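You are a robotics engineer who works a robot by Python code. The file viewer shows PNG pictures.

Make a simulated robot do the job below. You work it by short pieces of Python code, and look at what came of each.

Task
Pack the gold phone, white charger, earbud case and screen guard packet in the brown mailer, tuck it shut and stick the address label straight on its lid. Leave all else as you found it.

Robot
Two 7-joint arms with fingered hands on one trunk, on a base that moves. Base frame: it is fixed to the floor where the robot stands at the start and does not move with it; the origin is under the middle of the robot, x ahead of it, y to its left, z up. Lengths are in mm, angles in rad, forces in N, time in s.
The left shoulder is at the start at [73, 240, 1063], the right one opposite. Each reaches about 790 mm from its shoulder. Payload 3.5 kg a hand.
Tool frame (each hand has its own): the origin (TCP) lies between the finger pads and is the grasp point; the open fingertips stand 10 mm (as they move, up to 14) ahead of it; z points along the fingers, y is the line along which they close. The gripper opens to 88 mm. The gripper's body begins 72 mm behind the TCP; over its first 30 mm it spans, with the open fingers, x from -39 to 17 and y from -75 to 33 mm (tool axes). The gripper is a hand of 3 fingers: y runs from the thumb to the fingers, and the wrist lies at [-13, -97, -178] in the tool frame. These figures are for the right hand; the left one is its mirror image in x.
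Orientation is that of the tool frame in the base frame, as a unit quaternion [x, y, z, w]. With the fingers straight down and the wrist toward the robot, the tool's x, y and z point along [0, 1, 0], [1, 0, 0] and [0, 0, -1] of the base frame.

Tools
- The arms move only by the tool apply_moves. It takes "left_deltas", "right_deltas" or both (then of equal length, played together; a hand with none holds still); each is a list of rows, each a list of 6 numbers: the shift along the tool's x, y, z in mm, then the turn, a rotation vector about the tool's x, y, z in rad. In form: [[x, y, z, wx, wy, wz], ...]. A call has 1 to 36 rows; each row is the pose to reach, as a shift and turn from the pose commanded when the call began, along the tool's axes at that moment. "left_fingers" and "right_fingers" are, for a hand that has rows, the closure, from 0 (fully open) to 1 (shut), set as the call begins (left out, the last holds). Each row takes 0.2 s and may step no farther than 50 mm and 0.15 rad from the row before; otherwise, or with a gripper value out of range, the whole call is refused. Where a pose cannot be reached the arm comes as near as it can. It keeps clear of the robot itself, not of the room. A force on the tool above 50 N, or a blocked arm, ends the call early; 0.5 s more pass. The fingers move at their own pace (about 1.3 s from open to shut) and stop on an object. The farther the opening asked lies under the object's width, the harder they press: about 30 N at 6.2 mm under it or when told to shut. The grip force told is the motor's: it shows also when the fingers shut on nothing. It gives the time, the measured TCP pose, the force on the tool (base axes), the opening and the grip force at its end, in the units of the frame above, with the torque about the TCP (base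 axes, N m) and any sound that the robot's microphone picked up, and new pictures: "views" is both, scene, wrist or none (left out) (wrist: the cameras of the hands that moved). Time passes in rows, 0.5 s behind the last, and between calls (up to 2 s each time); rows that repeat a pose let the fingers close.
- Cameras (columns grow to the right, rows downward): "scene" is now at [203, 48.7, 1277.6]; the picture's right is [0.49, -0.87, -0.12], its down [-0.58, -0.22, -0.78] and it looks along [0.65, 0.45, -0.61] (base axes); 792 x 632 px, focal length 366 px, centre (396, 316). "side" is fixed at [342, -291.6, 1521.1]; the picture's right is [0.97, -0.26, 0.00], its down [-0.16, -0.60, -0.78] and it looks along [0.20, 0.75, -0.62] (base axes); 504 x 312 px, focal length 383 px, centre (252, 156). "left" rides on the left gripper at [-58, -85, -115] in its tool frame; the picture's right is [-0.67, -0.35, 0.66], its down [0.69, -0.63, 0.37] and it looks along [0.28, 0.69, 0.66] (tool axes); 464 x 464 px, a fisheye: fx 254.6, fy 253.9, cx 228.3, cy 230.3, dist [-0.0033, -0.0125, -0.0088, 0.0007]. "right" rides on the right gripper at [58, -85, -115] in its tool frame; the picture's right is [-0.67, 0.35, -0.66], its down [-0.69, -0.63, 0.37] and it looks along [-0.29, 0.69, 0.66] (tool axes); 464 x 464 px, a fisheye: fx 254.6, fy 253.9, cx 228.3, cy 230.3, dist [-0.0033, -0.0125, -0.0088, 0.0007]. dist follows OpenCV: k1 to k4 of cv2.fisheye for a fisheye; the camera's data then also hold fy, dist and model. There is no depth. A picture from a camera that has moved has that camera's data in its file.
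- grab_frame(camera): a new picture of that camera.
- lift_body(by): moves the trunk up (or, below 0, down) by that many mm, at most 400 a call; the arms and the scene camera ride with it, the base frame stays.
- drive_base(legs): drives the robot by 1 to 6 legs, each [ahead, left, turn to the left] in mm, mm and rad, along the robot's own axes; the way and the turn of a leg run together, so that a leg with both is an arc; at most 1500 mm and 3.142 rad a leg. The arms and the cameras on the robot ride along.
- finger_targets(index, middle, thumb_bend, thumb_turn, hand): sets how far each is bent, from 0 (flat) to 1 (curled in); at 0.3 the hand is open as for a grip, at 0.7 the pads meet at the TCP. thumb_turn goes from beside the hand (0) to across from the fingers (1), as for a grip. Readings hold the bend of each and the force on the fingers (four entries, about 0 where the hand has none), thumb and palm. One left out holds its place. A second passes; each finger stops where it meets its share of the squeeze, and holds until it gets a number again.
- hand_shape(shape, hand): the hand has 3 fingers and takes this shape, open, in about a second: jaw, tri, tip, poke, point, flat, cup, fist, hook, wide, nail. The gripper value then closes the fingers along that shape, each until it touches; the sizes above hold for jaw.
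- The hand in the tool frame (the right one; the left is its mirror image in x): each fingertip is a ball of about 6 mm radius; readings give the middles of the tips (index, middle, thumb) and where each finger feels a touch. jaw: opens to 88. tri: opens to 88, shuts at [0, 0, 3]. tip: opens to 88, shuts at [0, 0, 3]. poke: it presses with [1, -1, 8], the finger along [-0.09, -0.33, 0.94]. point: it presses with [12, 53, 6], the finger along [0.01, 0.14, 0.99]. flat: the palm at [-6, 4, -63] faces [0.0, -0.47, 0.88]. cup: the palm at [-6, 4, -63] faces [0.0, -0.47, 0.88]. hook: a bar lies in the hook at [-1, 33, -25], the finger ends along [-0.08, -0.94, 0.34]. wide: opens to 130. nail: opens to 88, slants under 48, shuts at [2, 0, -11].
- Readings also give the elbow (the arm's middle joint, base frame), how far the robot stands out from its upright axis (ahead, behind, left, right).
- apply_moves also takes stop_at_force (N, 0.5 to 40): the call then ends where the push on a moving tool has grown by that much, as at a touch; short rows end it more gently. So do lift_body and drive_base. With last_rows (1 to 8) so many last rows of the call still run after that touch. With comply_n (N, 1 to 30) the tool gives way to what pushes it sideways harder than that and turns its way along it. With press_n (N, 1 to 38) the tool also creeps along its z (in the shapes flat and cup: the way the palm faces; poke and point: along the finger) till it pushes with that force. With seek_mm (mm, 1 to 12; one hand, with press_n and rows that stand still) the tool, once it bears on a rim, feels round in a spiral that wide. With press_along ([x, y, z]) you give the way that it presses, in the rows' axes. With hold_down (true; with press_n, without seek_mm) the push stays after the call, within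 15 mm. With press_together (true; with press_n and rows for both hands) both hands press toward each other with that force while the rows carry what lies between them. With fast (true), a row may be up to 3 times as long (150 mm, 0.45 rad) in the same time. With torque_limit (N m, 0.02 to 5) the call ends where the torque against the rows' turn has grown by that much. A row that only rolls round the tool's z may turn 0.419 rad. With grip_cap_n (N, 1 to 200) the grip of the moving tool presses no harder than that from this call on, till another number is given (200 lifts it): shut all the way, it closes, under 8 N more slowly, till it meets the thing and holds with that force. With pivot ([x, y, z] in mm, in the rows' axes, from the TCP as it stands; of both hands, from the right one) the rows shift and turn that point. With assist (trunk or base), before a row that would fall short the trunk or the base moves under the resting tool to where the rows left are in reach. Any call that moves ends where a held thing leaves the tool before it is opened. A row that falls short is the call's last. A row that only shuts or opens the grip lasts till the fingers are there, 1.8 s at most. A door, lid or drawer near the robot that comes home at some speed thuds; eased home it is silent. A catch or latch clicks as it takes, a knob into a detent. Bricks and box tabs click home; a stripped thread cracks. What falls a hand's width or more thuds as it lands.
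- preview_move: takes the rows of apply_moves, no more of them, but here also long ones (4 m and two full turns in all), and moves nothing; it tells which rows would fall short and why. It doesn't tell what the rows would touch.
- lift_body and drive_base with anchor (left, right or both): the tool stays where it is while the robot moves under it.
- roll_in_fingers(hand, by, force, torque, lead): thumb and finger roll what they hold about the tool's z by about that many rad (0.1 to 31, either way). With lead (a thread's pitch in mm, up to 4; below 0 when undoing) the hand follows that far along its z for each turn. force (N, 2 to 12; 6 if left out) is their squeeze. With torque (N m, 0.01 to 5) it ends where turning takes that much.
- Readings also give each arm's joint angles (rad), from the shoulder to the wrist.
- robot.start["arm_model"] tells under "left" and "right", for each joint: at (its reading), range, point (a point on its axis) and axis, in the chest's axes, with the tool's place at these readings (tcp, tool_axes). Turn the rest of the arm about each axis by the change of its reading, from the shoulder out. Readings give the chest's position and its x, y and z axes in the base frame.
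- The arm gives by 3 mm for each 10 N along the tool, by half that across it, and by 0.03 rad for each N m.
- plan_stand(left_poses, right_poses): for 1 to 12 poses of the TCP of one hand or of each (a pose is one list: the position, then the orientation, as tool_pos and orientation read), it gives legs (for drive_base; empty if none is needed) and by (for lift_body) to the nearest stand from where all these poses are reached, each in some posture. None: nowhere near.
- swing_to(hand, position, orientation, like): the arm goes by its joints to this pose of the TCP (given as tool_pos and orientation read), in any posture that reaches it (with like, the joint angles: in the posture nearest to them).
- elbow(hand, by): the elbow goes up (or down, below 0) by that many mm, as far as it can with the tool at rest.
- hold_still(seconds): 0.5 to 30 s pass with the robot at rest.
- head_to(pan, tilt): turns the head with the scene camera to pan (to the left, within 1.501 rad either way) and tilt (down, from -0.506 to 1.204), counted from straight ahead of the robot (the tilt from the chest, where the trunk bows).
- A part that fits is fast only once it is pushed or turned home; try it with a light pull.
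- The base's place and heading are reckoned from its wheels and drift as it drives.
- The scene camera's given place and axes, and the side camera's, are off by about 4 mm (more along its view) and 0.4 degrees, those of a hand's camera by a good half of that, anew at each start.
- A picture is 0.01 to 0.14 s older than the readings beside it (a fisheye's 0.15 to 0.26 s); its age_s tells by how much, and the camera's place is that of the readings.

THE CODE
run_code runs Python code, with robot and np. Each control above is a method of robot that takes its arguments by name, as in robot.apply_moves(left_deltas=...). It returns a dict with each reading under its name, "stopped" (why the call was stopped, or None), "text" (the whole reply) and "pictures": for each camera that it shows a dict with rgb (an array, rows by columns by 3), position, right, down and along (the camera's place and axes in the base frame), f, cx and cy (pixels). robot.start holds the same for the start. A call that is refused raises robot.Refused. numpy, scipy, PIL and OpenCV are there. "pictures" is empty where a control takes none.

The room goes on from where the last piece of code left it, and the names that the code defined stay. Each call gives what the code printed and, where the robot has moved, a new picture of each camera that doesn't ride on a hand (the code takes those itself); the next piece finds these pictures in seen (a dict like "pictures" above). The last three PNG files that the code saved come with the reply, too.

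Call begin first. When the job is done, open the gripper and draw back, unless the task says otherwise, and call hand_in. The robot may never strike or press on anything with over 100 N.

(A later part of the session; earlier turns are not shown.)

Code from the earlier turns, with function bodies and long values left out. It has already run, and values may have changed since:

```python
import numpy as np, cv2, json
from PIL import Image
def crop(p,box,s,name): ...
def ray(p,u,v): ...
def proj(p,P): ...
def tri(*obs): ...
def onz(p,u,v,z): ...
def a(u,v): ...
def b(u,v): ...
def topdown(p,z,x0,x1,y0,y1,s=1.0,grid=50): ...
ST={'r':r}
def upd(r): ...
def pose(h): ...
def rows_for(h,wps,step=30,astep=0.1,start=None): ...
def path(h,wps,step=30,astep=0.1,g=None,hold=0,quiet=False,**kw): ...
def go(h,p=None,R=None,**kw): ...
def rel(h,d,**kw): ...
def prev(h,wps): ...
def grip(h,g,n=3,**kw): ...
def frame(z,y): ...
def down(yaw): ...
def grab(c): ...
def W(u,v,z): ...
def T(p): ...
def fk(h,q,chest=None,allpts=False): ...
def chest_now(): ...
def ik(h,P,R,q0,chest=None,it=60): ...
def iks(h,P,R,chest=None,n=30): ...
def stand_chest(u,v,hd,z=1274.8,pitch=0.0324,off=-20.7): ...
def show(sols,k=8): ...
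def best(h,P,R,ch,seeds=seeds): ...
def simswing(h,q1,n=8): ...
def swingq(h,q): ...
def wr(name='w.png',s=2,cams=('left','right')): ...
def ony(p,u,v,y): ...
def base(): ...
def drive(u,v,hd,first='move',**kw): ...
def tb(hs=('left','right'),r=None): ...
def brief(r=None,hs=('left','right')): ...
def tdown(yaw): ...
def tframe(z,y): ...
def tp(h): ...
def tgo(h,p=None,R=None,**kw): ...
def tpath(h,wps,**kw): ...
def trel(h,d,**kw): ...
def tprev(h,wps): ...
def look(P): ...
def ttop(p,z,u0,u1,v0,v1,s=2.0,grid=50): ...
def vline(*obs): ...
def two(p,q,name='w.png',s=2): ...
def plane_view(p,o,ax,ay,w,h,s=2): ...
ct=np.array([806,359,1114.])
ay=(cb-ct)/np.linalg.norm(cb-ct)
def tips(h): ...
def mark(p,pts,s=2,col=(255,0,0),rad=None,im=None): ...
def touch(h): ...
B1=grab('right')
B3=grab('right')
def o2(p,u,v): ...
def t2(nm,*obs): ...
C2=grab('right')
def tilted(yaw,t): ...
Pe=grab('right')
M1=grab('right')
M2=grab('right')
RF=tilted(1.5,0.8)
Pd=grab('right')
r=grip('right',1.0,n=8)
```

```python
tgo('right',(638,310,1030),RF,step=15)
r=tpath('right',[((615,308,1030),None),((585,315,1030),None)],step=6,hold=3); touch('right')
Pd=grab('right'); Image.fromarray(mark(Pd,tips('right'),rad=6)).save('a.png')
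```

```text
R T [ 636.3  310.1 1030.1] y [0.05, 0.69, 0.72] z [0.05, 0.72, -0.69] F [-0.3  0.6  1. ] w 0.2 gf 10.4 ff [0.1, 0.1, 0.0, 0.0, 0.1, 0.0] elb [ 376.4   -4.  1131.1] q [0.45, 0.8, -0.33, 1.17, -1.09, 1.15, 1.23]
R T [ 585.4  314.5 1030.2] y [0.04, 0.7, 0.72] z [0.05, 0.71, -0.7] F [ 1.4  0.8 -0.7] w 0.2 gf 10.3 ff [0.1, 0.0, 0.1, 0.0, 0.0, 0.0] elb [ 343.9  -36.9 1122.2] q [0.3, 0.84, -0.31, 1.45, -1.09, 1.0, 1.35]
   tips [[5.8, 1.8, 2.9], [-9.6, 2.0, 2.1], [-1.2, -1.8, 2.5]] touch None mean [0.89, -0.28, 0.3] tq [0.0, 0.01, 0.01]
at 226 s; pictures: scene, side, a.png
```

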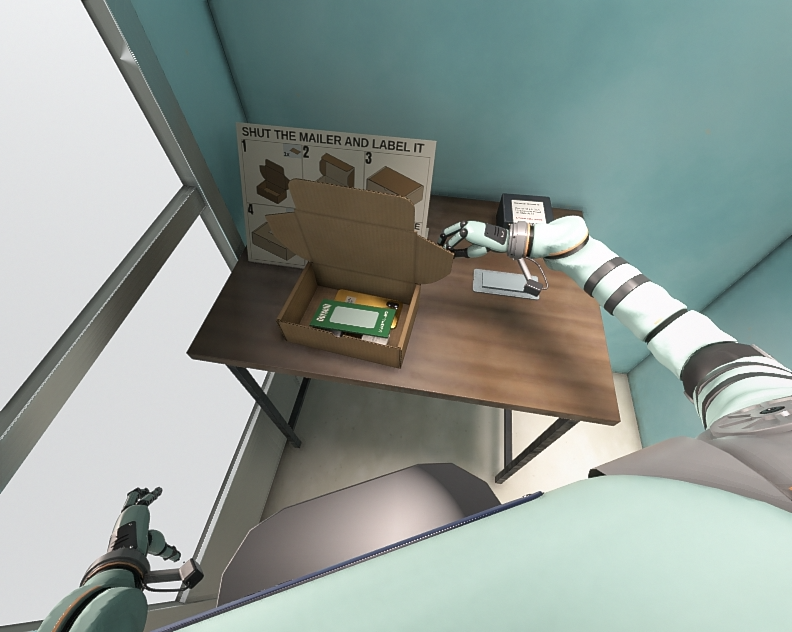

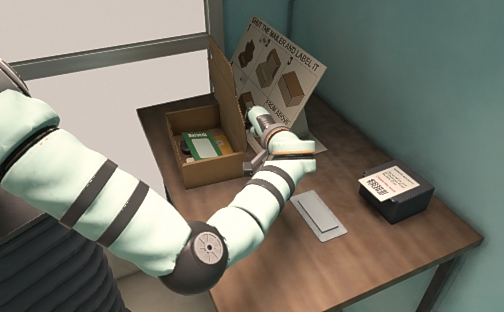

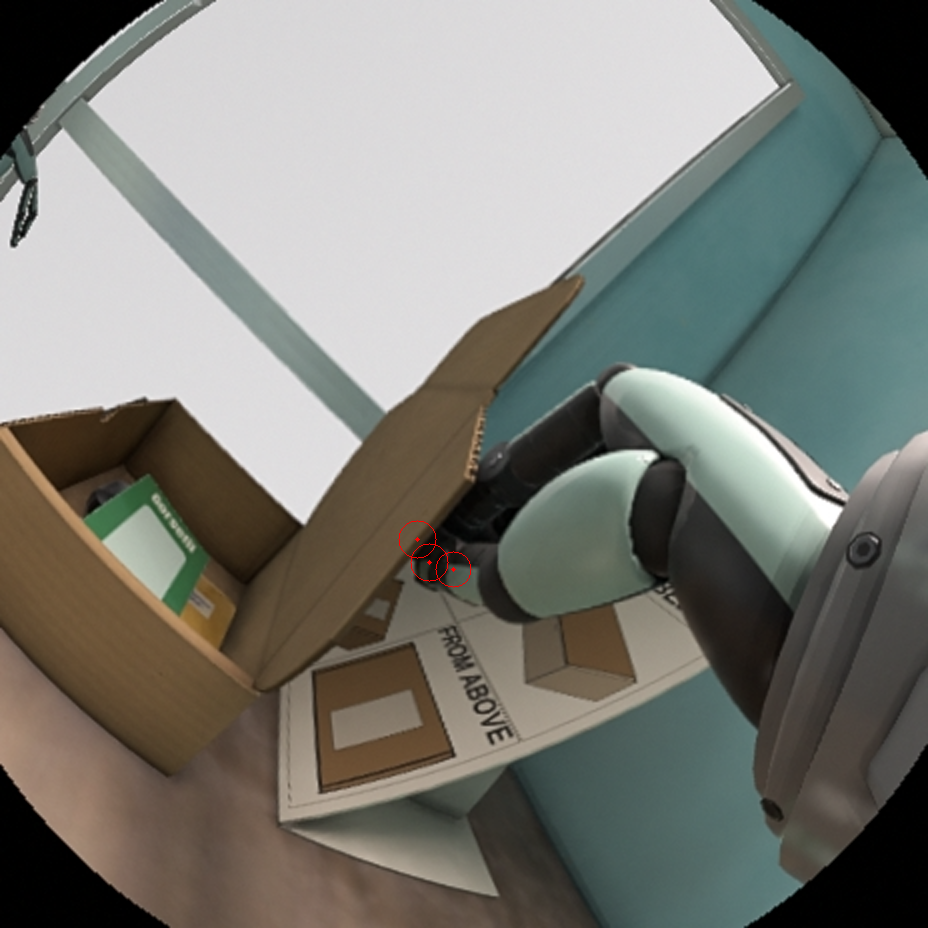

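```python
A1=(seen['scene'],seen['side'],Pd)
r=tpath('right',[((620,300,1030),None),((620,250,1030),None)],step=10,hold=3)
A2=(grab('scene'),grab('side'),grab('right'))
def zoom(p,box,s):
    im=Image.fromarray(p['rgb']).crop(box); return np.array(im.resize((int(im.width*s),int(im.height*s)),Image.LANCZOS))
Image.fromarray(np.hstack([zoom(A[0],(250,160,470,380),4) for A in (A1,A2)])).save('a.png')
Image.fromarray(np.hstack([zoom(A[1],(150,20,290,200),5) for A in (A1,A2)])).save('b.png')
two(A1[2],A2[2])
```

```text
R T [ 619.1  249.3 1030.1] y [0.04, 0.7, 0.72] z [0.05, 0.71, -0.7] F [-0.6 -0.5  0. ] w 0.2 gf 9.9 ff [0.1, 0.0, 0.0, 0.0, 0.0, 0.0] elb [ 353.4  -47.2 1135.6] q [0.32, 0.91, -0.28, 1.24, -1.03, 1.23, 1.16]
at 229 s; pictures: scene, side, a.png, b.png, w.png
```

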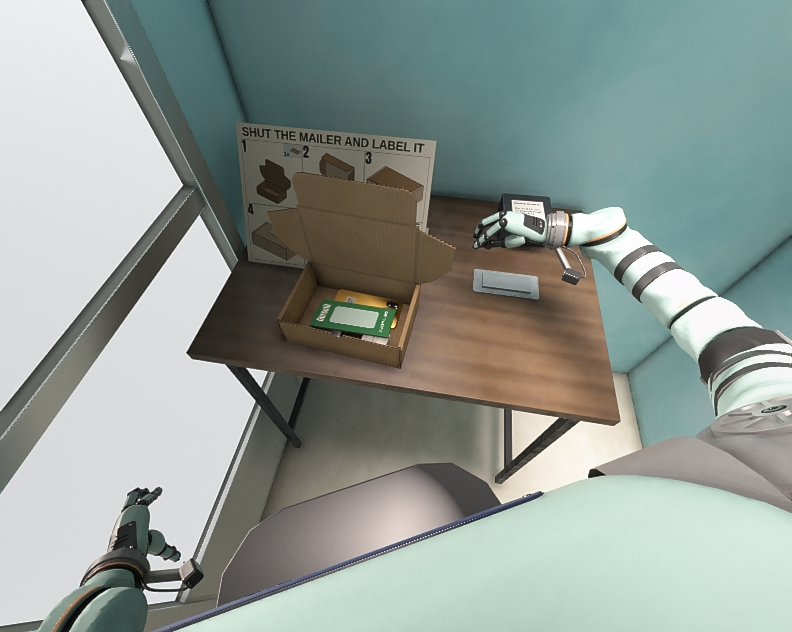

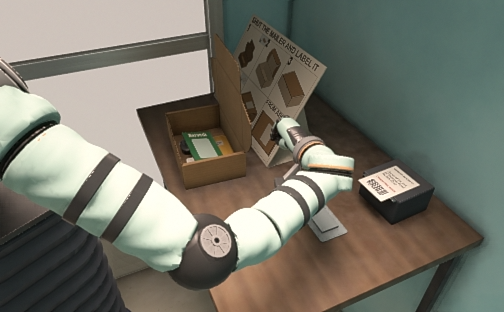

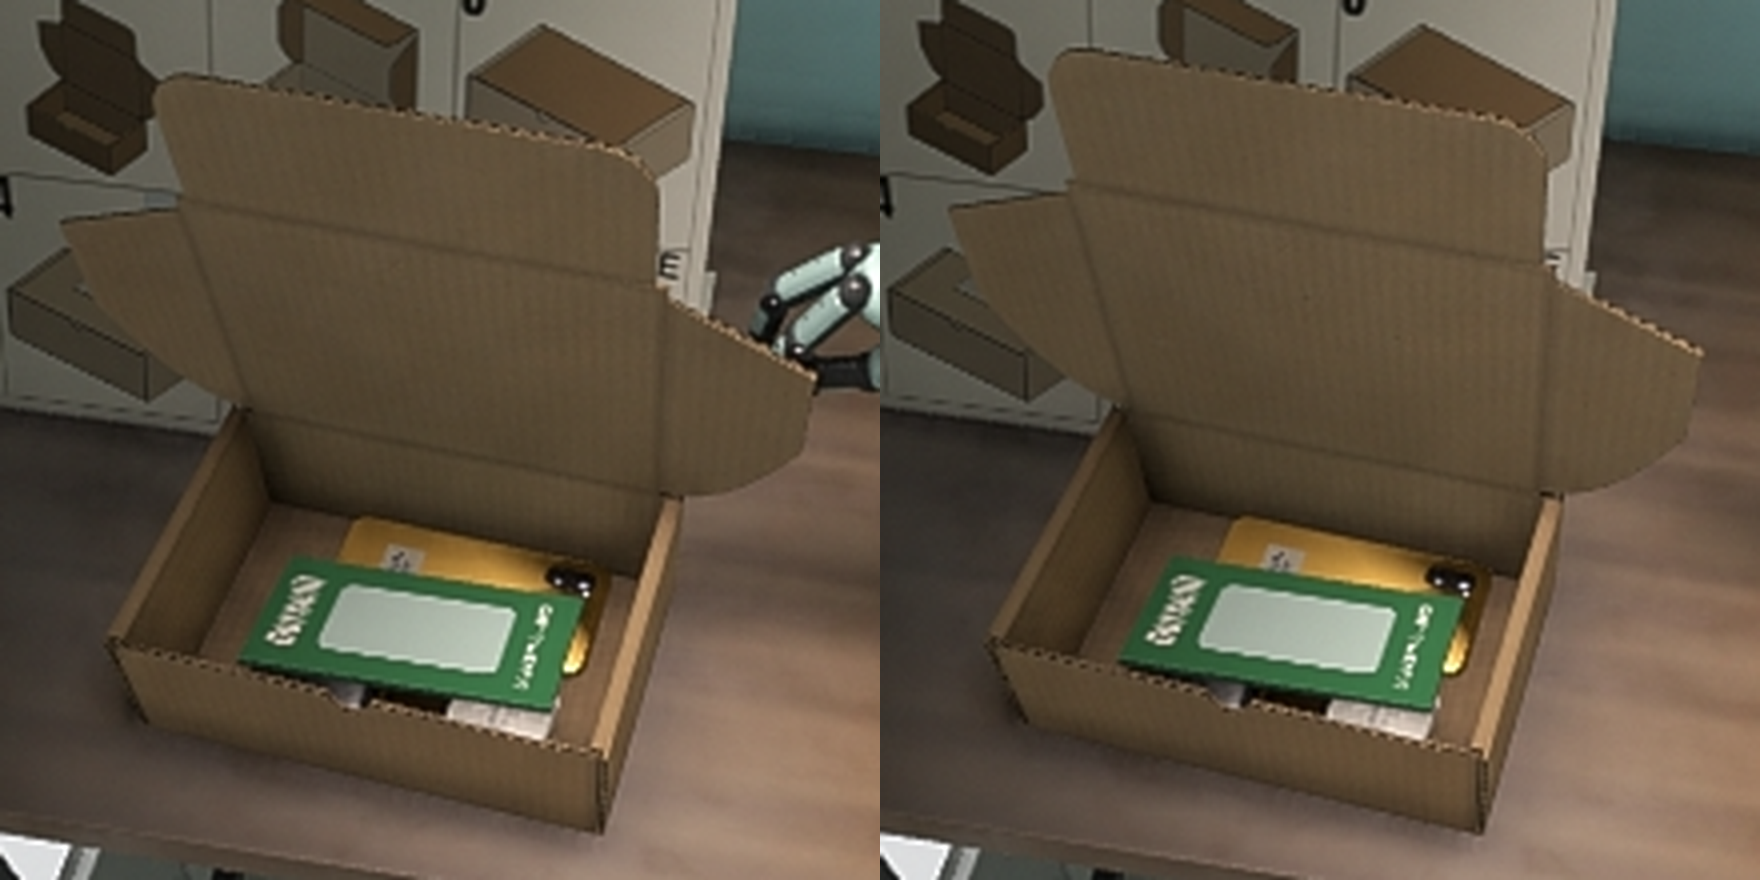

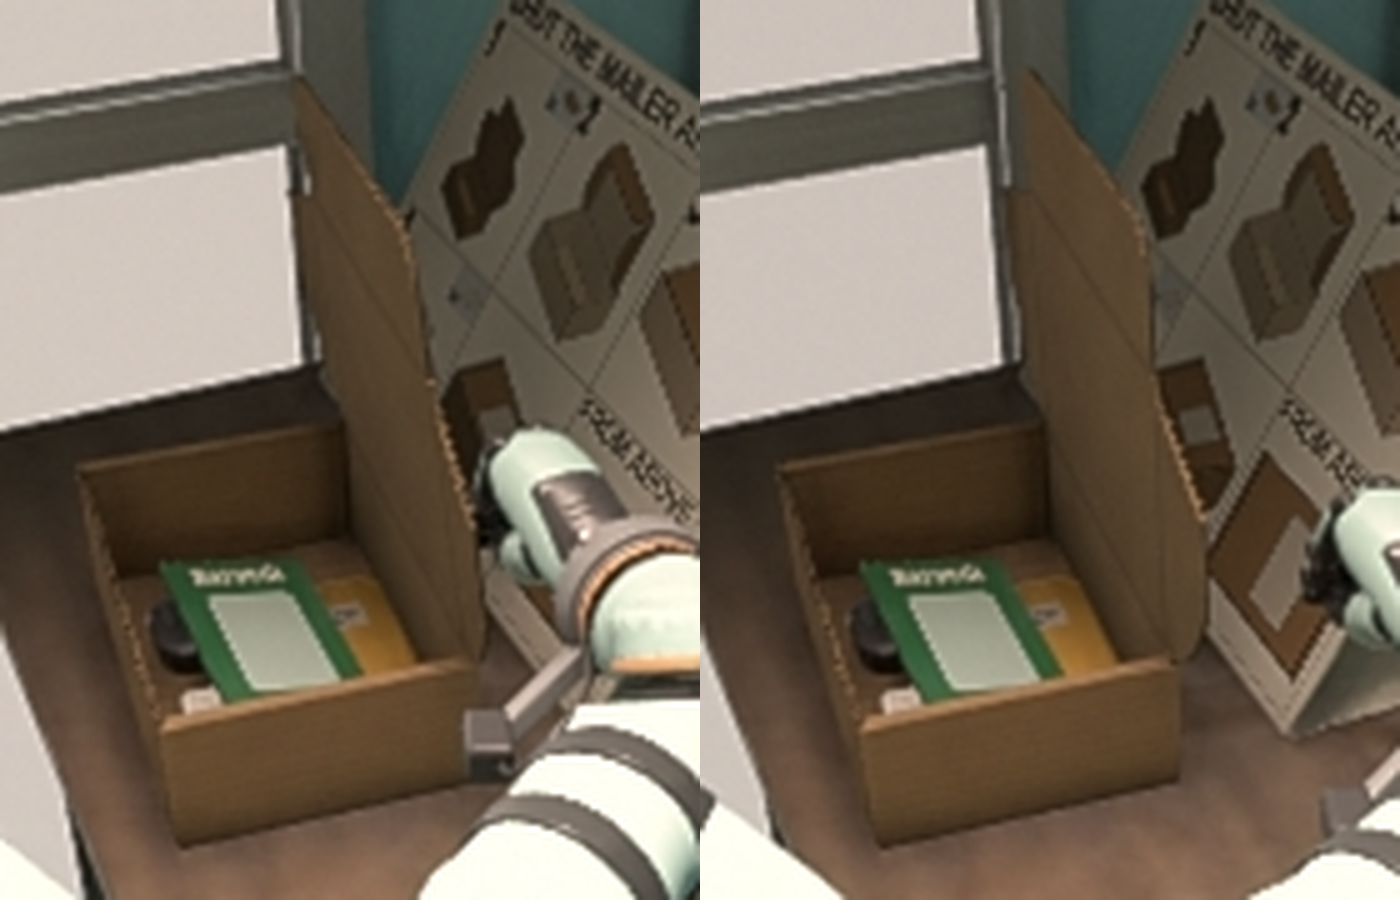

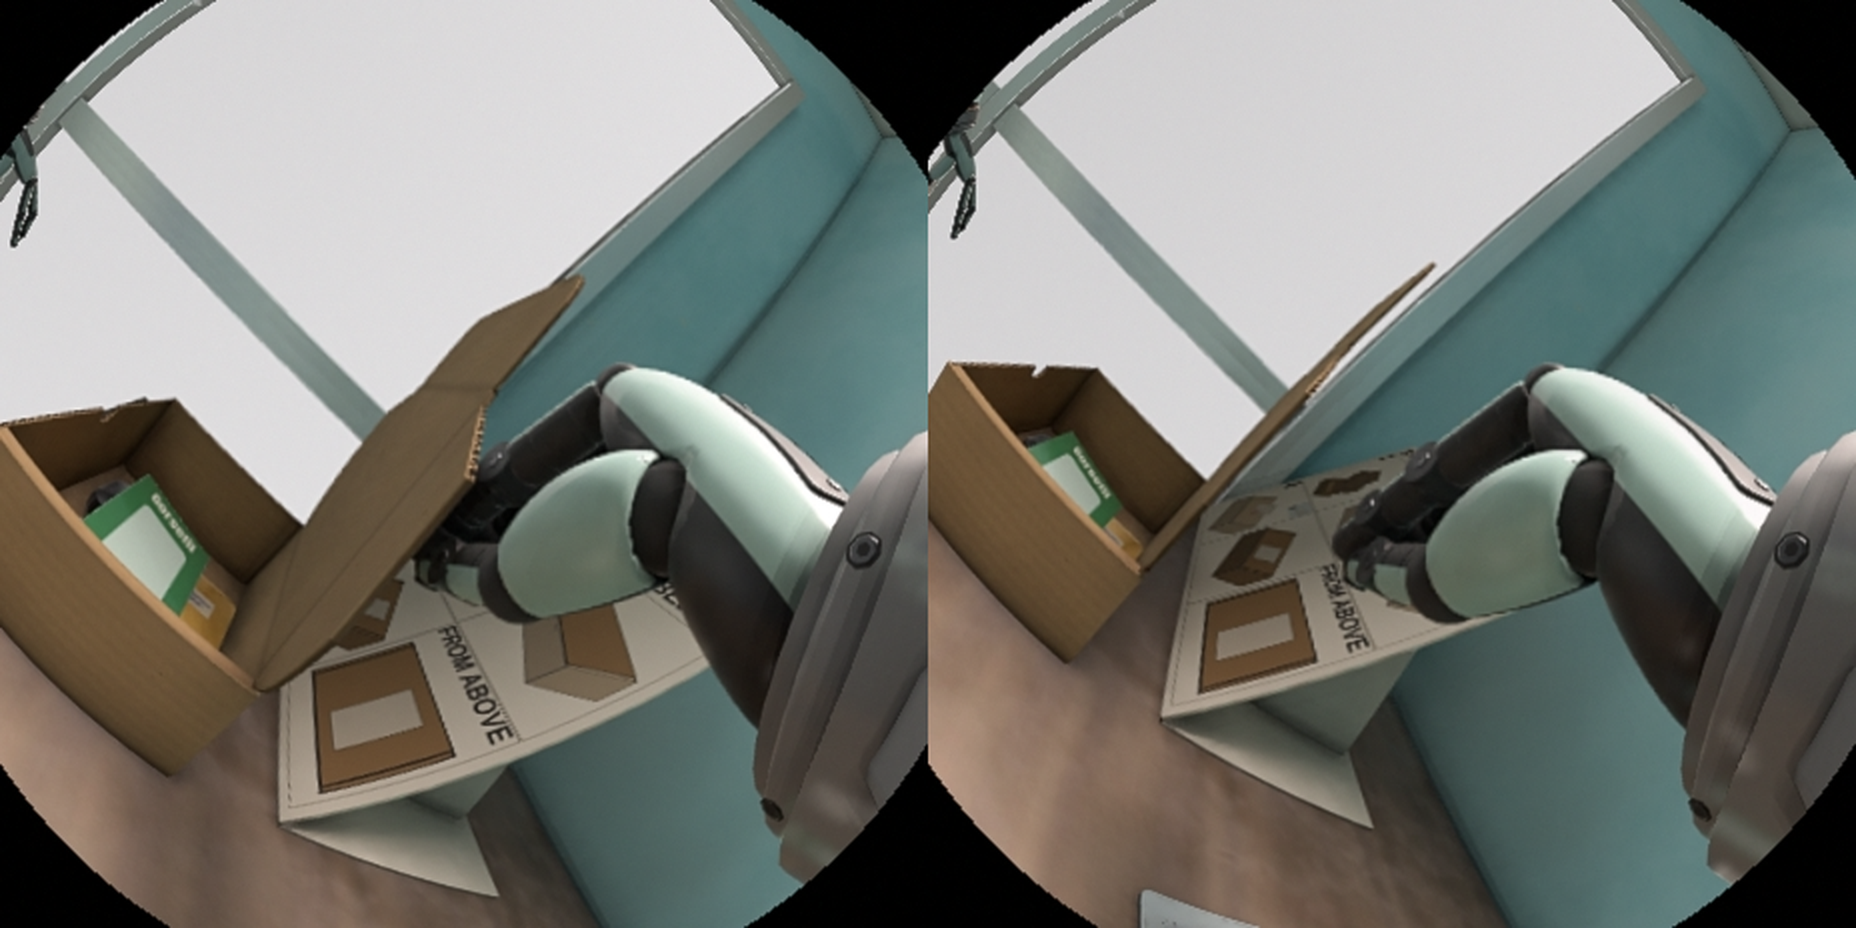

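```python
def hookR(side,yaw,pitch=0.3):
    s=1 if side=='left' else -1
    z=np.array([np.cos(yaw)*np.cos(pitch),-s*np.sin(yaw)*np.cos(pitch),-np.sin(pitch)]); y=np.array([np.sin(yaw),s*np.cos(yaw),0])
    return tframe(z,y)
tg=[('L','left',(456,490,915),tilted(0,0.2)),('Lh0','left',(635,635,1000),hookR('left',0.6)),('Lh1','left',(575,550,1000),hookR('left',0.6)),
('R0','right',(638,305,1000),RF),('R1','right',(570,398,1000),tilted(1.3,0.8)),('Rh0','right',(635,313,1000),hookR('right',0.6)),('Rh1','right',(575,398,1000),hookR('right',0.6)),('R','right',(456,450,915),tilted(0,0.2))]
sd=[[0.3,0.2,-0.3,1.8,0.4,-1.5,1.0],[0.4,0.5,-0.4,1.6,-1.1,1.0,1.3],[0.3,0.2,-0.3,1.8,-0.5,-1.0,0.3],[0.3,0.2,-0.3,1.8,1.0,1.0,-1.0]]
for (u,v,hd) in [(60,350,0.2),(60,400,0.1),(100,380,0.15),(20,380,0.15),(80,330,0.3)]:
    ch=stand_chest(u,v,hd,1310,0.013,-27); print('stand',u,v,hd)
    for nm,h,P,R in tg:
        s=best(h,W(*P),R,ch,sd)
        print('   ',nm,None if s is None else (np.round(s[0],2).tolist(),'elb',T(s[1][3]),'wr',T(s[1][5]),round(float(s[2]),2)))
```

```text
stand 60 350 0.2
    L ([0.74, 0.64, -1.34, 1.9, 0.4, -1.42, 1.85], 'elb', array([ 206.8,  756.8, 1132.5]), 'wr', array([ 325.7,  502.8, 1070.2]), 0.61)
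    Lh0 ([0.46, 0.44, -0.53, 1.36, -0.3, -0.48, 2.58], 'elb', array([ 159.3,  719.4, 1072.6]), 'wr', array([ 437. ,  653.1, 1040.4]), 0.42)
    Lh1 ([0.23, 0.23, -0.47, 1.64, -0.35, -0.65, 2.4], 'elb', array([ 104. ,  656.7, 1027.1]), 'wr', array([ 377. ,  568.1, 1040.4]), 0.6)
    R0 ([1.04, 0.72, -1.54, 0.74, -0.08, 1.3, 0.63], 'elb', array([ 403.4,   39.7, 1206.8]), 'wr', array([ 636.7,  109.6, 1054.4]), 0.71)
    R1 ([1.0, 0.82, -1.53, 1.42, 0.67, 0.55, 0.27], 'elb', array([ 393.7,    8.2, 1211.3]), 'wr', array([ 529.8,  206.7, 1054.4]), 1.03)
    Rh0 ([0.18, -0.01, -0.3, 1.59, 1.97, 0.87, -0.98], 'elb', array([ 192.9,  145.2, 1017.6]), 'wr', array([ 437. ,  294.9, 1040.5]), 0.39)
    Rh1 ([0.11, -0.19, -0.45, 1.57, 1.66, 0.99, -0.91], 'elb', array([ 157.4,  195.7, 1020.7]), 'wr', array([ 377. ,  379.9, 1040.5]), 0.21)
    R ([0.9, 0.24, -1.45, 1.62, 0.73, -2.02, 2.48], 'elb', array([ 363.8,  158. , 1124.9]), 'wr', array([ 325.6,  437.4, 1069.9]), 0.52)
stand 60 400 0.1
    L ([0.75, 0.58, -1.37, 1.91, 0.44, -1.61, 2.01], 'elb', array([ 251.3,  774.8, 1125.4]), 'wr', array([ 325.7,  502.9, 1070.2]), 0.6)
    Lh0 ([0.32, 0.34, -0.38, 1.49, -0.31, -0.58, 2.46], 'elb', array([ 161.1,  733.3, 1045.6]), 'wr', array([ 437. ,  653.1, 1040.4]), 0.54)
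    Lh1 ([0.14, 0.13, -0.43, 1.7, 2.3, 0.72, -1.09], 'elb', array([ 110.2,  671.9, 1016.5]), 'wr', array([ 377. ,  568. , 1040.4]), 0.54)
    R0 None
    R1 ([1.05, 0.79, -1.59, 1.33, 0.48, 0.68, 0.41], 'elb', array([ 366.5,   36.9, 1218.9]), 'wr', array([ 529.8,  206.7, 1054.4]), 0.97)
    Rh0 ([0.2, 0.05, -0.31, 1.59, 2.12, 0.79, -1.01], 'elb', array([ 181. ,  166.2, 1019.2]), 'wr', array([ 437. ,  294.9, 1040.5]), 0.45)
    Rh1 ([0.1, -0.13, -0.46, 1.62, 1.81, 0.9, -0.97], 'elb', array([ 139.7,  219.7, 1016.5]), 'wr', array([ 377. ,  379.9, 1040.5]), 0.27)
    R ([0.91, 0.31, -1.49, 1.72, 0.69, -1.94, 2.42], 'elb', array([ 348.9,  157.8, 1131.8]), 'wr', array([ 325.6,  437.4, 1069.9]), 0.58)
stand 100 380 0.15
    L ([0.0, 0.17, -0.68, 2.0, 0.06, -1.38, 0.99], 'elb', array([  88.4,  653.4, 1010.6]), 'wr', array([ 325.7,  502.8, 1070.1]), 0.52)
    Lh0 ([0.27, 0.43, -0.46, 1.6, -0.29, -0.6, 2.52], 'elb', array([ 163.2,  740. , 1047.5]), 'wr', array([ 437. ,  653.1, 1040.4]), 0.49)
    Lh1 ([0.05, 0.16, -0.44, 1.81, -0.41, -0.69, 2.33], 'elb', array([ 105.5,  658.9, 1012.6]), 'wr', array([ 376.8,  568.3, 1040.4]), 0.56)
    R0 ([1.0, 0.83, -1.51, 0.99, -0.09, 1.2, 0.62], 'elb', array([ 415.3,   18.3, 1213.6]), 'wr', array([ 636.5,  109.6, 1054.5]), 0.96)
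    R1 ([0.39, 0.56, -0.58, 1.55, -1.31, 0.67, 1.6], 'elb', array([ 305.5,   28.7, 1076.1]), 'wr', array([ 529.9,  206.7, 1054.3]), 0.96)
    Rh0 ([0.06, 0.02, -0.35, 1.74, 2.02, 0.86, -1.03], 'elb', array([ 189. ,  153.1, 1010.4]), 'wr', array([ 437. ,  294.9, 1040.5]), 0.42)
    Rh1 ([-0.03, -0.15, -0.53, 1.72, 1.69, 0.97, -0.95], 'elb', array([ 151.5,  204. , 1013.8]), 'wr', array([ 377. ,  379.9, 1040.5]), 0.25)
    R ([0.78, 0.26, -1.44, 1.78, 0.68, -2.14, 2.49], 'elb', array([ 371.9,  155.1, 1099.5]), 'wr', array([ 325.8,  437.2, 1070.1]), 0.51)
stand 20 380 0.15
    L ([0.86, 0.57, -1.4, 1.77, 0.46, -1.41, 1.93], 'elb', array([ 217.9,  757.6, 1148.3]), 'wr', array([ 325.6,  503. , 1070.3]), 0.75)
    Lh0 ([0.5, 0.32, -0.41, 1.23, -0.33, -0.45, 2.47], 'elb', array([ 156.9,  710.3, 1068.8]), 'wr', array([ 437. ,  653.1, 1040.4]), 0.53)
    Lh1 ([0.28, 0.1, -0.37, 1.51, -0.42, -0.61, 2.33], 'elb', array([ 101.4,  648.2, 1028. ]), 'wr', array([ 377. ,  568.1, 1040.4]), 0.5)
    R0 None
    R1 ([1.09, 0.73, -1.62, 1.16, 0.47, 0.74, 0.46], 'elb', array([ 352.1,   52.1, 1219.1]), 'wr', array([ 529.7,  206.7, 1054.5]), 0.95)
    Rh0 ([0.31, 0.04, -0.26, 1.45, 2.08, 0.78, -0.95], 'elb', array([ 182.9,  161.3, 1029.7]), 'wr', array([ 437. ,  294.9, 1040.5]), 0.45)
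    Rh1 ([0.22, -0.15, -0.38, 1.48, 1.8, 0.91, -0.91], 'elb', array([ 143.3,  213.5, 1025.2]), 'wr', array([ 377. ,  379.9, 1040.5]), 0.25)
    R ([0.99, 0.31, -1.49, 1.59, 0.72, -1.82, 2.39], 'elb', array([ 333.8,  161.8, 1150.6]), 'wr', array([ 325.6,  437.4, 1069.9]), 0.61)
stand 80 330 0.3
    L ([0.81, 0.64, -1.42, 1.91, 0.39, -1.35, 1.84], 'elb', array([ 198.6,  749.5, 1144.4]), 'wr', array([ 325.7,  502.7, 1070. ]), 0.61)
    Lh0 ([0.39, 0.04, -0.03, 1.31, 0.45, -0.41, 1.2], 'elb', array([ 154. ,  603.2, 1040.7]), 'wr', array([ 436.9,  653.1, 1040.4]), 0.44)
    Lh1 ([0.29, 0.3, -0.59, 1.63, -0.32, -0.64, 2.48], 'elb', array([ 104.9,  660.2, 1036.6]), 'wr', array([ 377. ,  568.1, 1040.4]), 0.53)
    R0 ([0.93, 0.93, -1.45, 1.1, 0.02, 1.05, 0.62], 'elb', array([ 433.3,  -13.6, 1215.8]), 'wr', array([ 636.6,  109.6, 1054.4]), 1.07)
    R1 ([0.36, 0.58, -0.55, 1.57, -1.32, 0.53, 1.7], 'elb', array([ 328.8,    2.6, 1075.8]), 'wr', array([ 529.9,  206.6, 1054.2]), 0.94)
    Rh0 ([0.08, -0.02, -0.29, 1.71, 1.88, 0.94, -0.98], 'elb', array([ 203.4,  130.2, 1011.4]), 'wr', array([ 437.1,  294.8, 1040.6]), 0.38)
    Rh1 ([0.04, -0.2, -0.46, 1.64, 1.57, 1.07, -0.9], 'elb', array([ 171.5,  180.5, 1017.9]), 'wr', array([ 377. ,  379.9, 1040.5]), 0.2)
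    R ([0.79, 0.23, -1.37, 1.66, 0.73, -2.17, 2.55], 'elb', array([ 383.8,  157.9, 1102.9]), 'wr', array([ 325.6,  437.3, 1070. ]), 0.45)
at 229 s; pictures: none, as the robot has not moved
```

```python
drive(75,310,0.3,anchor='right')
tprev('left',[((260,620,980),tilted(0.2,0.6)),((400,540,1000),tilted(0,0.4))])
tgo('left',(260,620,980),tilted(0.2,0.6)); print(ST['r']['stands out'])
H=look((520,470,930))
```

```text
base [68.66, 306.33, 0.3] dt 2.8 [527.0, 249.0, 329.0, 508.0]
L T [197.3 656.2 874.3] y [0.82, 0.55, 0.14] z [0.13, 0.06, -0.99] F [-0.7  0.1  0.2] w 87.5 gf 0.2 ff [0.1, 0.0, 0.1, 0.0, 0.0, 0.1] elb [-164.2  475.  1076.6] q [-0.75, 0.03, -0.03, 2.28, 0.22, -0.89, 0.4]
R T [ 620.6  251.4 1031. ] y [0.04, 0.69, 0.72] z [0.05, 0.72, -0.69] F [-0.4 -0.   0.2] w 0.2 gf 9.8 ff [0.0, 0.1, 0.1, 0.1, 0.0, 0.1] elb [ 358.8  -56.1 1125.1] q [0.45, 0.78, -0.4, 1.27, -1.12, 1.19, 1.22]
every row is in reach
left fingertips at the last pose, as now bent (base frame): [[354.0, 601.0, 1017.0], [353.0, 615.0, 1017.0], [262.0, 591.0, 979.0]]
L T [260.4 619.  979. ] y [0.81, 0.17, 0.56] z [0.55, 0.11, -0.83] F [1.1 0.  0.3] w 87.5 gf 0.0 ff [0.0, 0.1, 0.1, 0.0, 0.1, 0.0] elb [-204.8  560.  1099.1] q [-0.76, 0.37, -0.19, 2.41, 0.06, -0.4, 0.37]
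[527.0, 257.0, 382.0, 507.0]
at 235 s; pictures: scene, side
```

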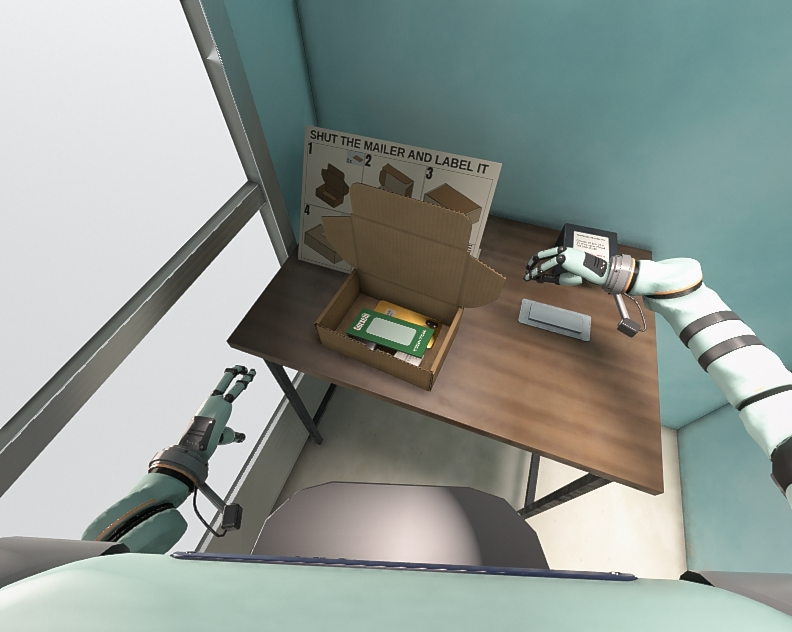

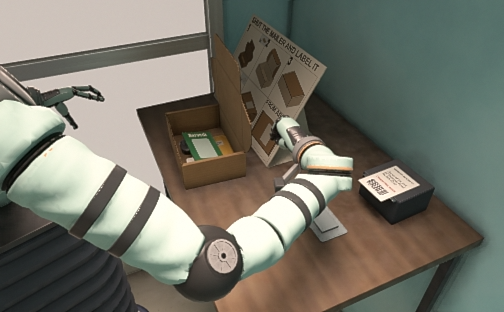

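```python
tgo('left',(400,560,990),tilted(0,0.3),hold=2,g=0.5); N1=grab('left')
tgo('left',(440,500,975),tilted(-0.1,0.1),hold=2); N2=grab('left'); print(ST['r']['stands out'])
two(N1,N2)
Image.fromarray(np.hstack([ttop(q,932,400,660,320,640,2.8,25) for q in (N1,N2)])).save('b.png')
```

```text
L T [400.6 561.  990.3] y [0.95, 0.0, 0.3] z [0.3, 0.0, -0.95] F [ 0.1 -0.4 -0.3] w 43.9 gf 0.0 ff [0.0, 0.0, 0.0, 0.1, 0.2, 0.0] elb [  -5.2  605.  1016.6] q [-0.08, 0.26, -0.32, 2.27, 0.49, -1.35, 0.52]
L T [438.9 499.3 975.6] y [0.99, -0.1, 0.1] z [0.1, -0.01, -1.0] F [0.3 0.1 0.1] w 44.1 gf 0.1 ff [0.0, 0.1, 0.1, 0.1, 0.0, 0.1] elb [  79.   606.7 1019.6] q [0.18, 0.2, -0.47, 2.07, 0.61, -1.66, 0.72]
[527.0, 249.0, 346.0, 508.0]
at 238 s; pictures: scene, side, w.png, b.png
```

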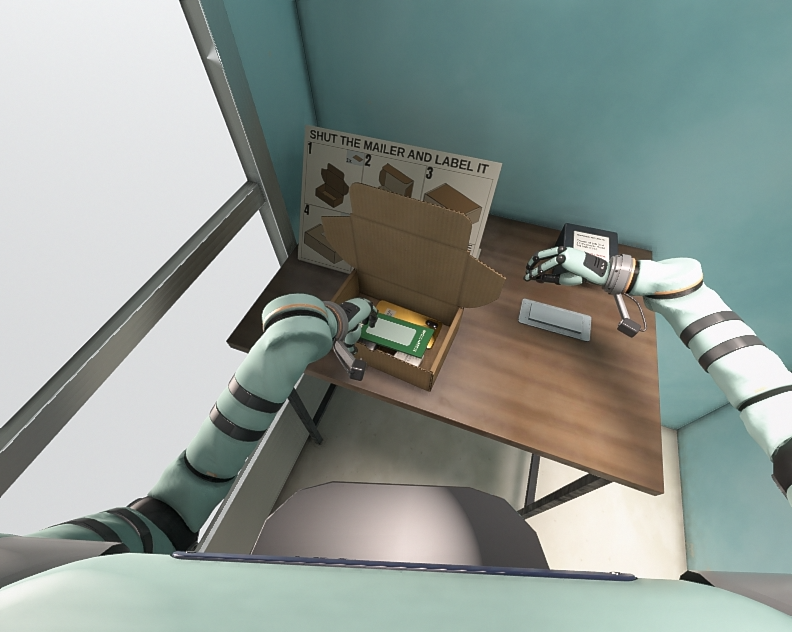

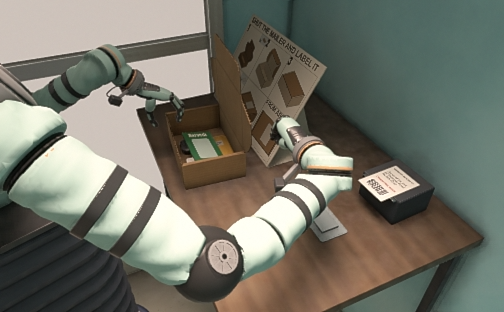

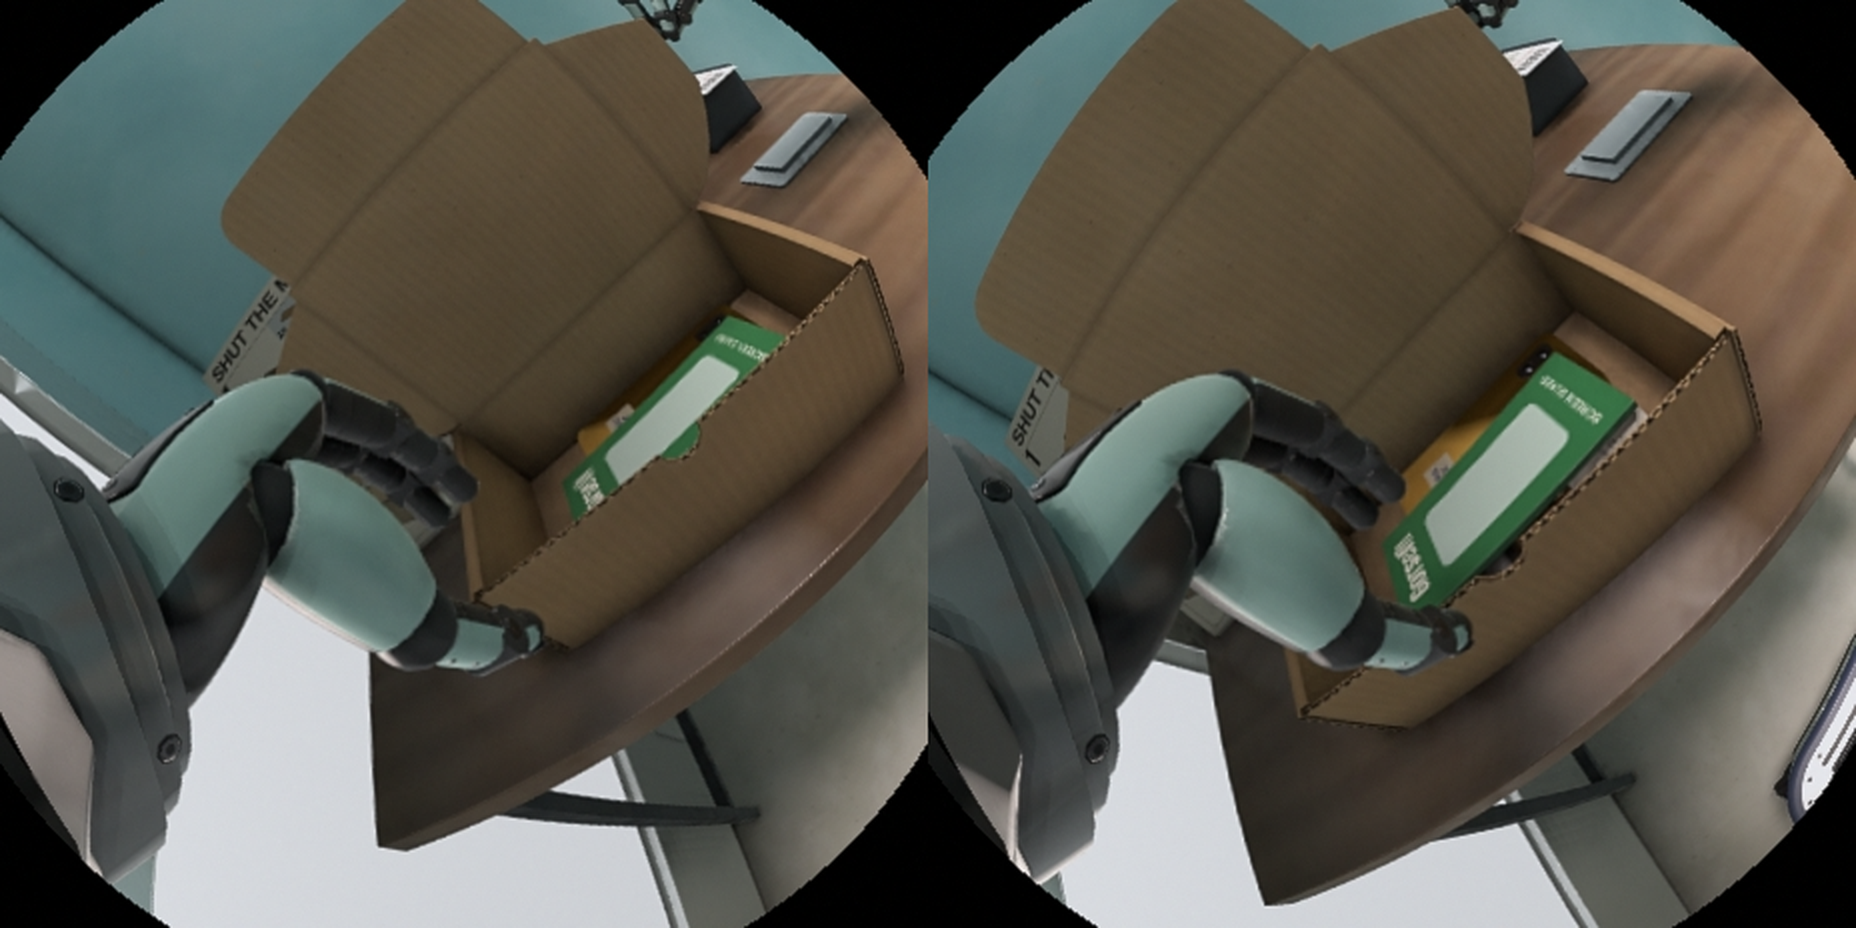

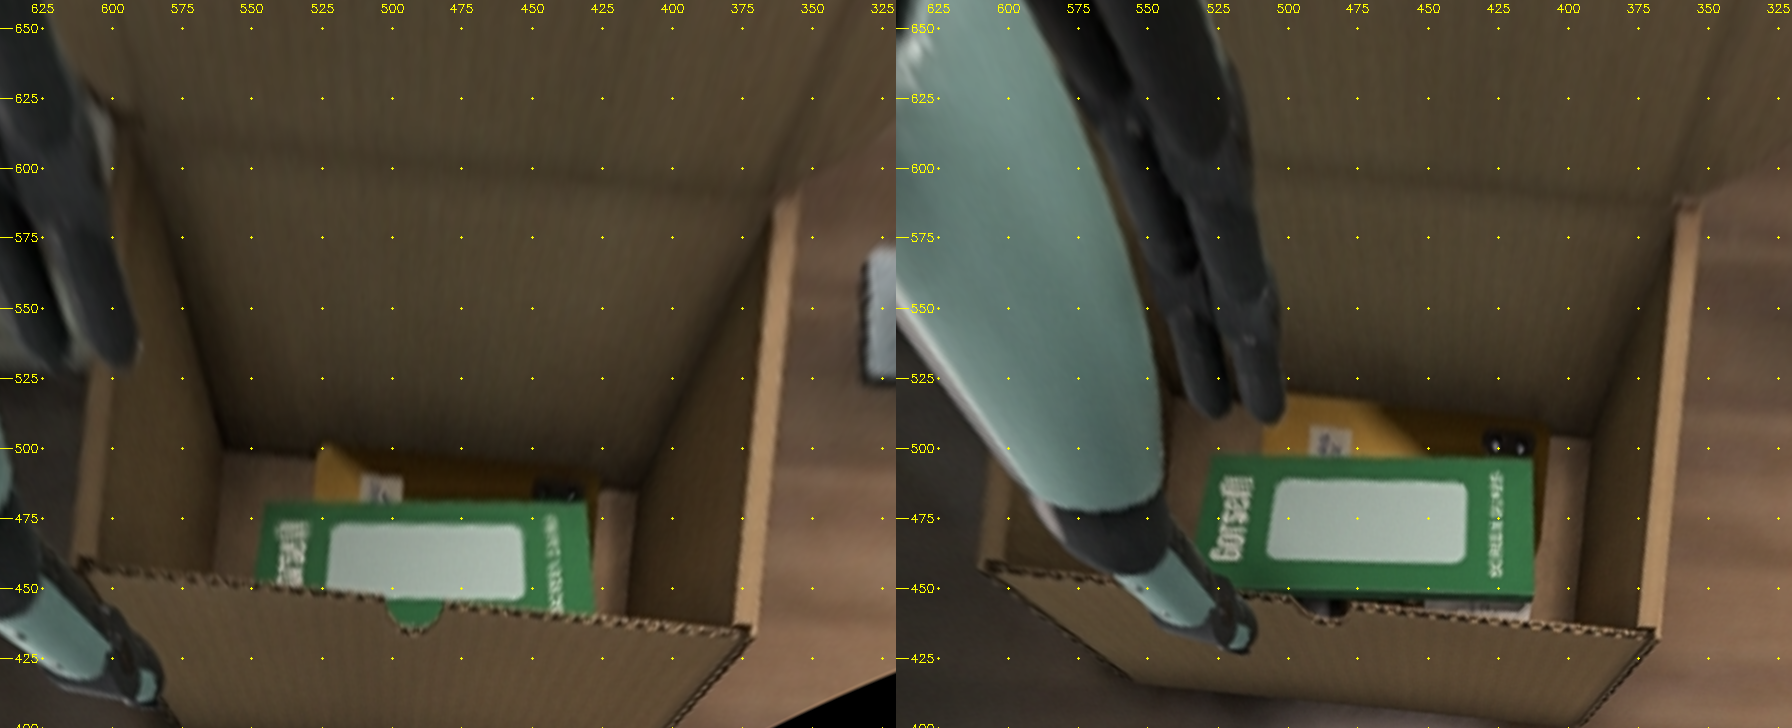

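```python
tpath('left',[((449,520,950),tilted(-0.1,0.0)),((449,520,910),None)],step=10,g=0.6,hold=1); touch('left')
r=grip('left',1.0,n=6,grip_cap_n=30); touch('left')
r=tgo('left',(459,506,910),tilted(0,0),step=3,astep=0.015,hold=2); touch('left')
N3=grab('left'); Image.fromarray(np.hstack([mark(N3,tips('left'),s=728/464),ttop(N3,931,400,660,320,640,2.8,25)])).save('b.png')
```

```text
L T [448.9 521.3 909.1] y [0.99, -0.1, -0.0] z [-0.0, -0.0, -1.0] F [-0.  -0.2  0.7] w 34.9 gf 0.0 ff [0.0, 0.1, 0.0, 0.0, 0.1, 0.1] elb [  82.8  617.1 1026.1] q [0.21, 0.23, -0.47, 1.84, 0.62, -1.49, 0.63]
   tips [[-6.2, 23.7, 3.9], [8.6, 23.8, 2.9], [0.0, -24.1, 3.4]] touch None mean None tq [0.01, -0.03, 0.04]
L T [448.7 521.3 909.2] y [0.99, -0.1, -0.0] z [-0.0, -0.0, -1.0] F [ 0.5 -0.5 -0.8] w 0.0 gf 30.1 ff [17.6, 11.3, 0.0, 0.1, 29.2, 0.0] elb [  82.8  617.1 1026.1] q [0.2, 0.23, -0.47, 1.85, 0.62, -1.49, 0.63]
   tips [[-5.5, 2.9, 3.2], [9.4, 2.9, 4.2], [-0.3, -5.7, 1.9]] touch [[-5.0, 0.1, 2.8], [9.2, 0.2, 3.6], [0.1, -2.9, 1.4]] mean [0.39, -0.05, 0.2] tq [0.02, -0.06, -0.05]
L T [459.2 506.1 909.2] y [1.0, -0.0, 0.01] z [0.01, -0.0, -1.0] F [-0.   0.4 -0.4] w 0.0 gf 29.8 ff [17.7, 11.0, 0.0, 0.0, 29.8, 0.0] elb [  97.6  614.8 1027.4] q [0.25, 0.21, -0.54, 1.82, 0.52, -1.52, 0.81]
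   tips [[-5.1, 2.1, 2.1], [9.4, 2.9, 4.2], [-0.3, -5.7, 1.9]] touch [[-5.3, -0.3, 2.6], [10.4, 0.0, 3.1], [0.2, -2.7, 2.0]] mean [-1.16, -0.23, -0.1] tq [0.05, -0.01, -0.03]
at 245 s; pictures: scene, side, b.png
```

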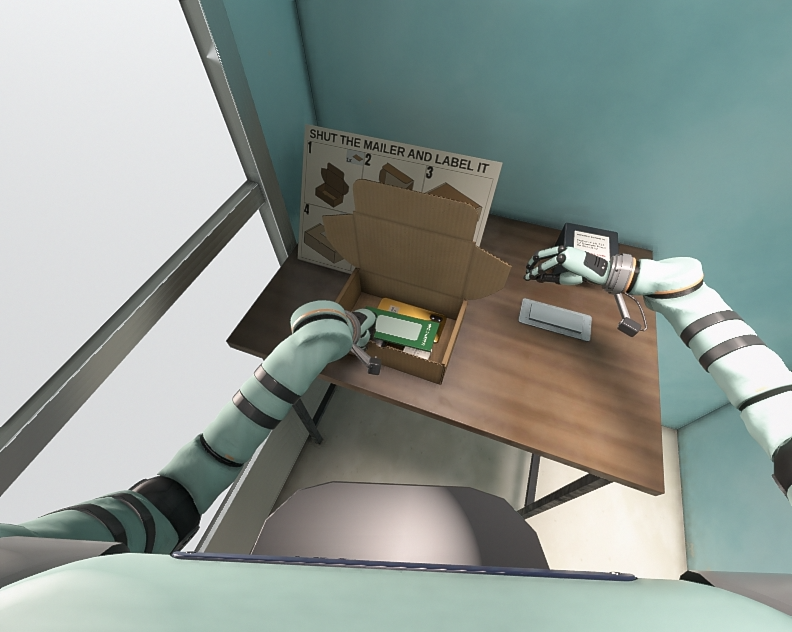

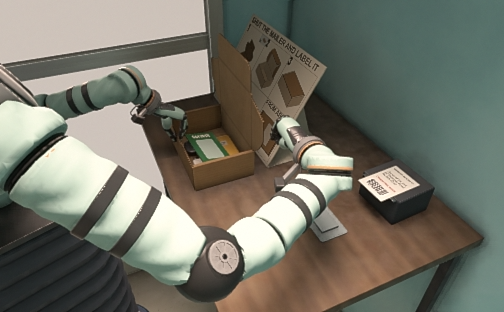

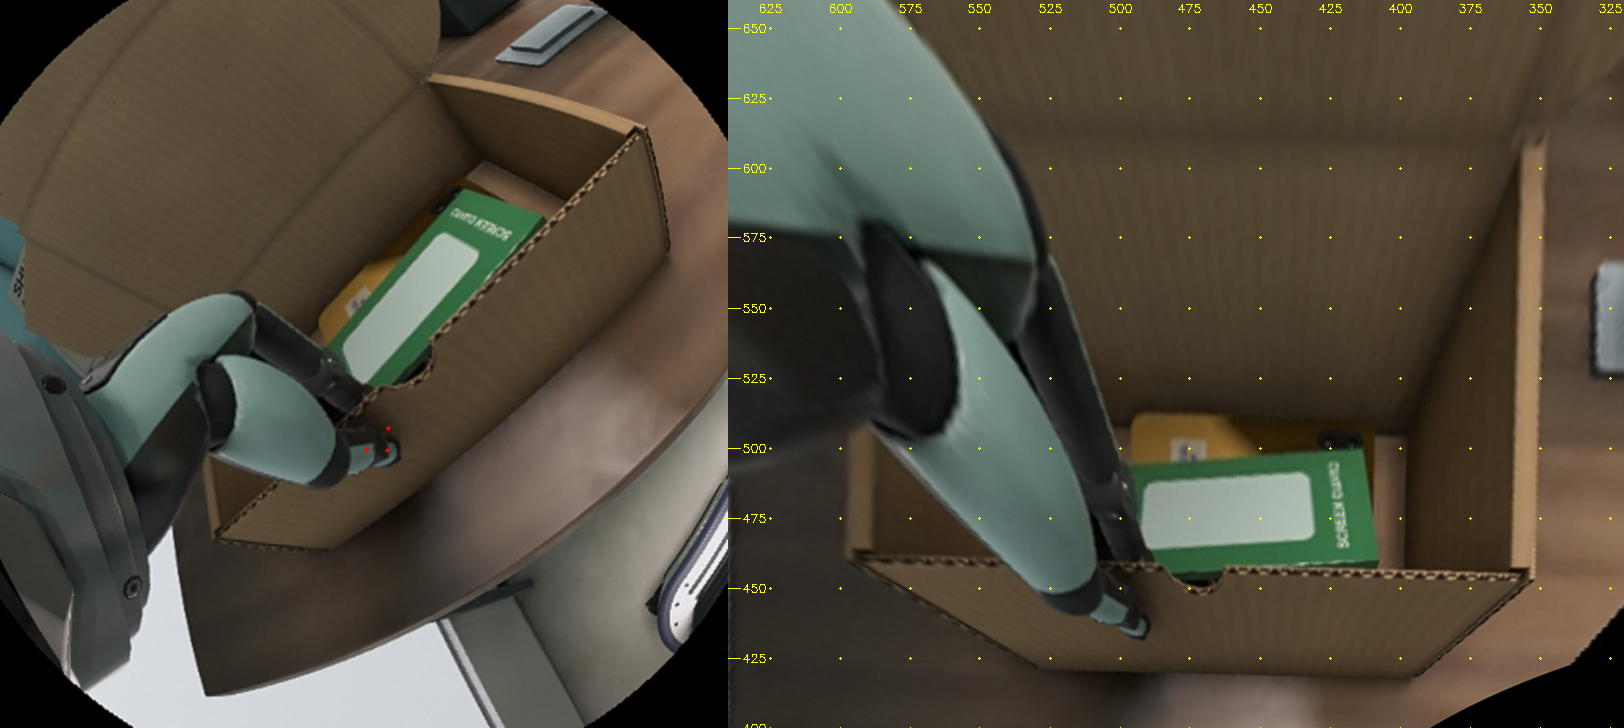

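```python
r=upd(robot.apply_moves(left_deltas=[[0]*6]*10,press_n=15,hold_down=True)); tb(('left',)); touch('left')
CR=np.array([611,359.])
def arcR(t,z=1005,rad=56,off=11):
    t=np.radians(t); return (CR[0]-rad*np.sin(t)+off*np.cos(t),CR[1]-rad*np.cos(t)-off*np.sin(t),z)
tpath('right',[((645,255,1005),RF),((642,303,1005),None)],step=15)
r=tpath('right',[(arcR(t),None) for t in (0,15,30,45,60)],step=6,hold=3); touch('right'); tb(('left',))
two(grab('left'),grab('right'))
```

```text
L T [460.5 505.4 908.3] y [1.0, -0.0, 0.01] z [0.01, 0.0, -1.0] F [-1.2  2.2 14.9] w 0.0 gf 30.4 ff [19.3, 12.2, 0.0, 0.0, 32.7, 0.0] elb [  97.6  614.8 1027.4] q [0.25, 0.21, -0.54, 1.81, 0.52, -1.5, 0.81]
   tips [[-5.1, 2.1, 2.1], [9.4, 2.9, 4.2], [0.0, -6.5, 1.5]] touch [[-5.0, -1.3, 3.0], [10.2, -0.1, 4.0], [-0.4, -3.6, 2.1]] mean [-1.56, 1.42, 14.07] tq [0.05, 0.06, -0.03]
R T [ 642.6  304.5 1004.7] y [0.05, 0.69, 0.72] z [0.05, 0.72, -0.7] F [ 0.  -0.5 -0.4] w 0.2 gf 9.5 ff [0.0, 0.0, 0.1, 0.0, 0.1, 0.0] elb [ 383.1   -0.9 1119. ] q [0.58, 0.64, -0.47, 1.06, -1.14, 1.18, 1.16]
R T [ 568.5  319.6 1004.7] y [0.05, 0.7, 0.72] z [0.05, 0.71, -0.7] F [ 2.8 -1.7 -0.6] w 0.2 gf 10.3 ff [0.1, 0.0, 0.0, 0.0, 0.0, 0.1] elb [ 336.2  -44.6 1097.4] q [0.38, 0.69, -0.48, 1.47, -1.16, 0.93, 1.37]
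   tips [[6.4, -0.3, 3.3], [-9.6, 2.0, 2.1], [-1.7, -1.9, 1.0]] touch None mean [2.12, -1.01, -0.21] tq [-0.03, -0.01, -0.02]
L T [460.3 505.8 907.9] y [1.0, -0.0, 0.01] z [0.01, 0.0, -1.0] F [-2.6  1.1 15.1] w 0.0 gf 29.5 ff [19.6, 11.5, 0.0, 0.1, 33.5, 0.1] elb [  94.7  610.5 1027.6] q [0.25, 0.21, -0.54, 1.81, 0.52, -1.5, 0.81]
at 253 s; pictures: scene, side, w.png
```

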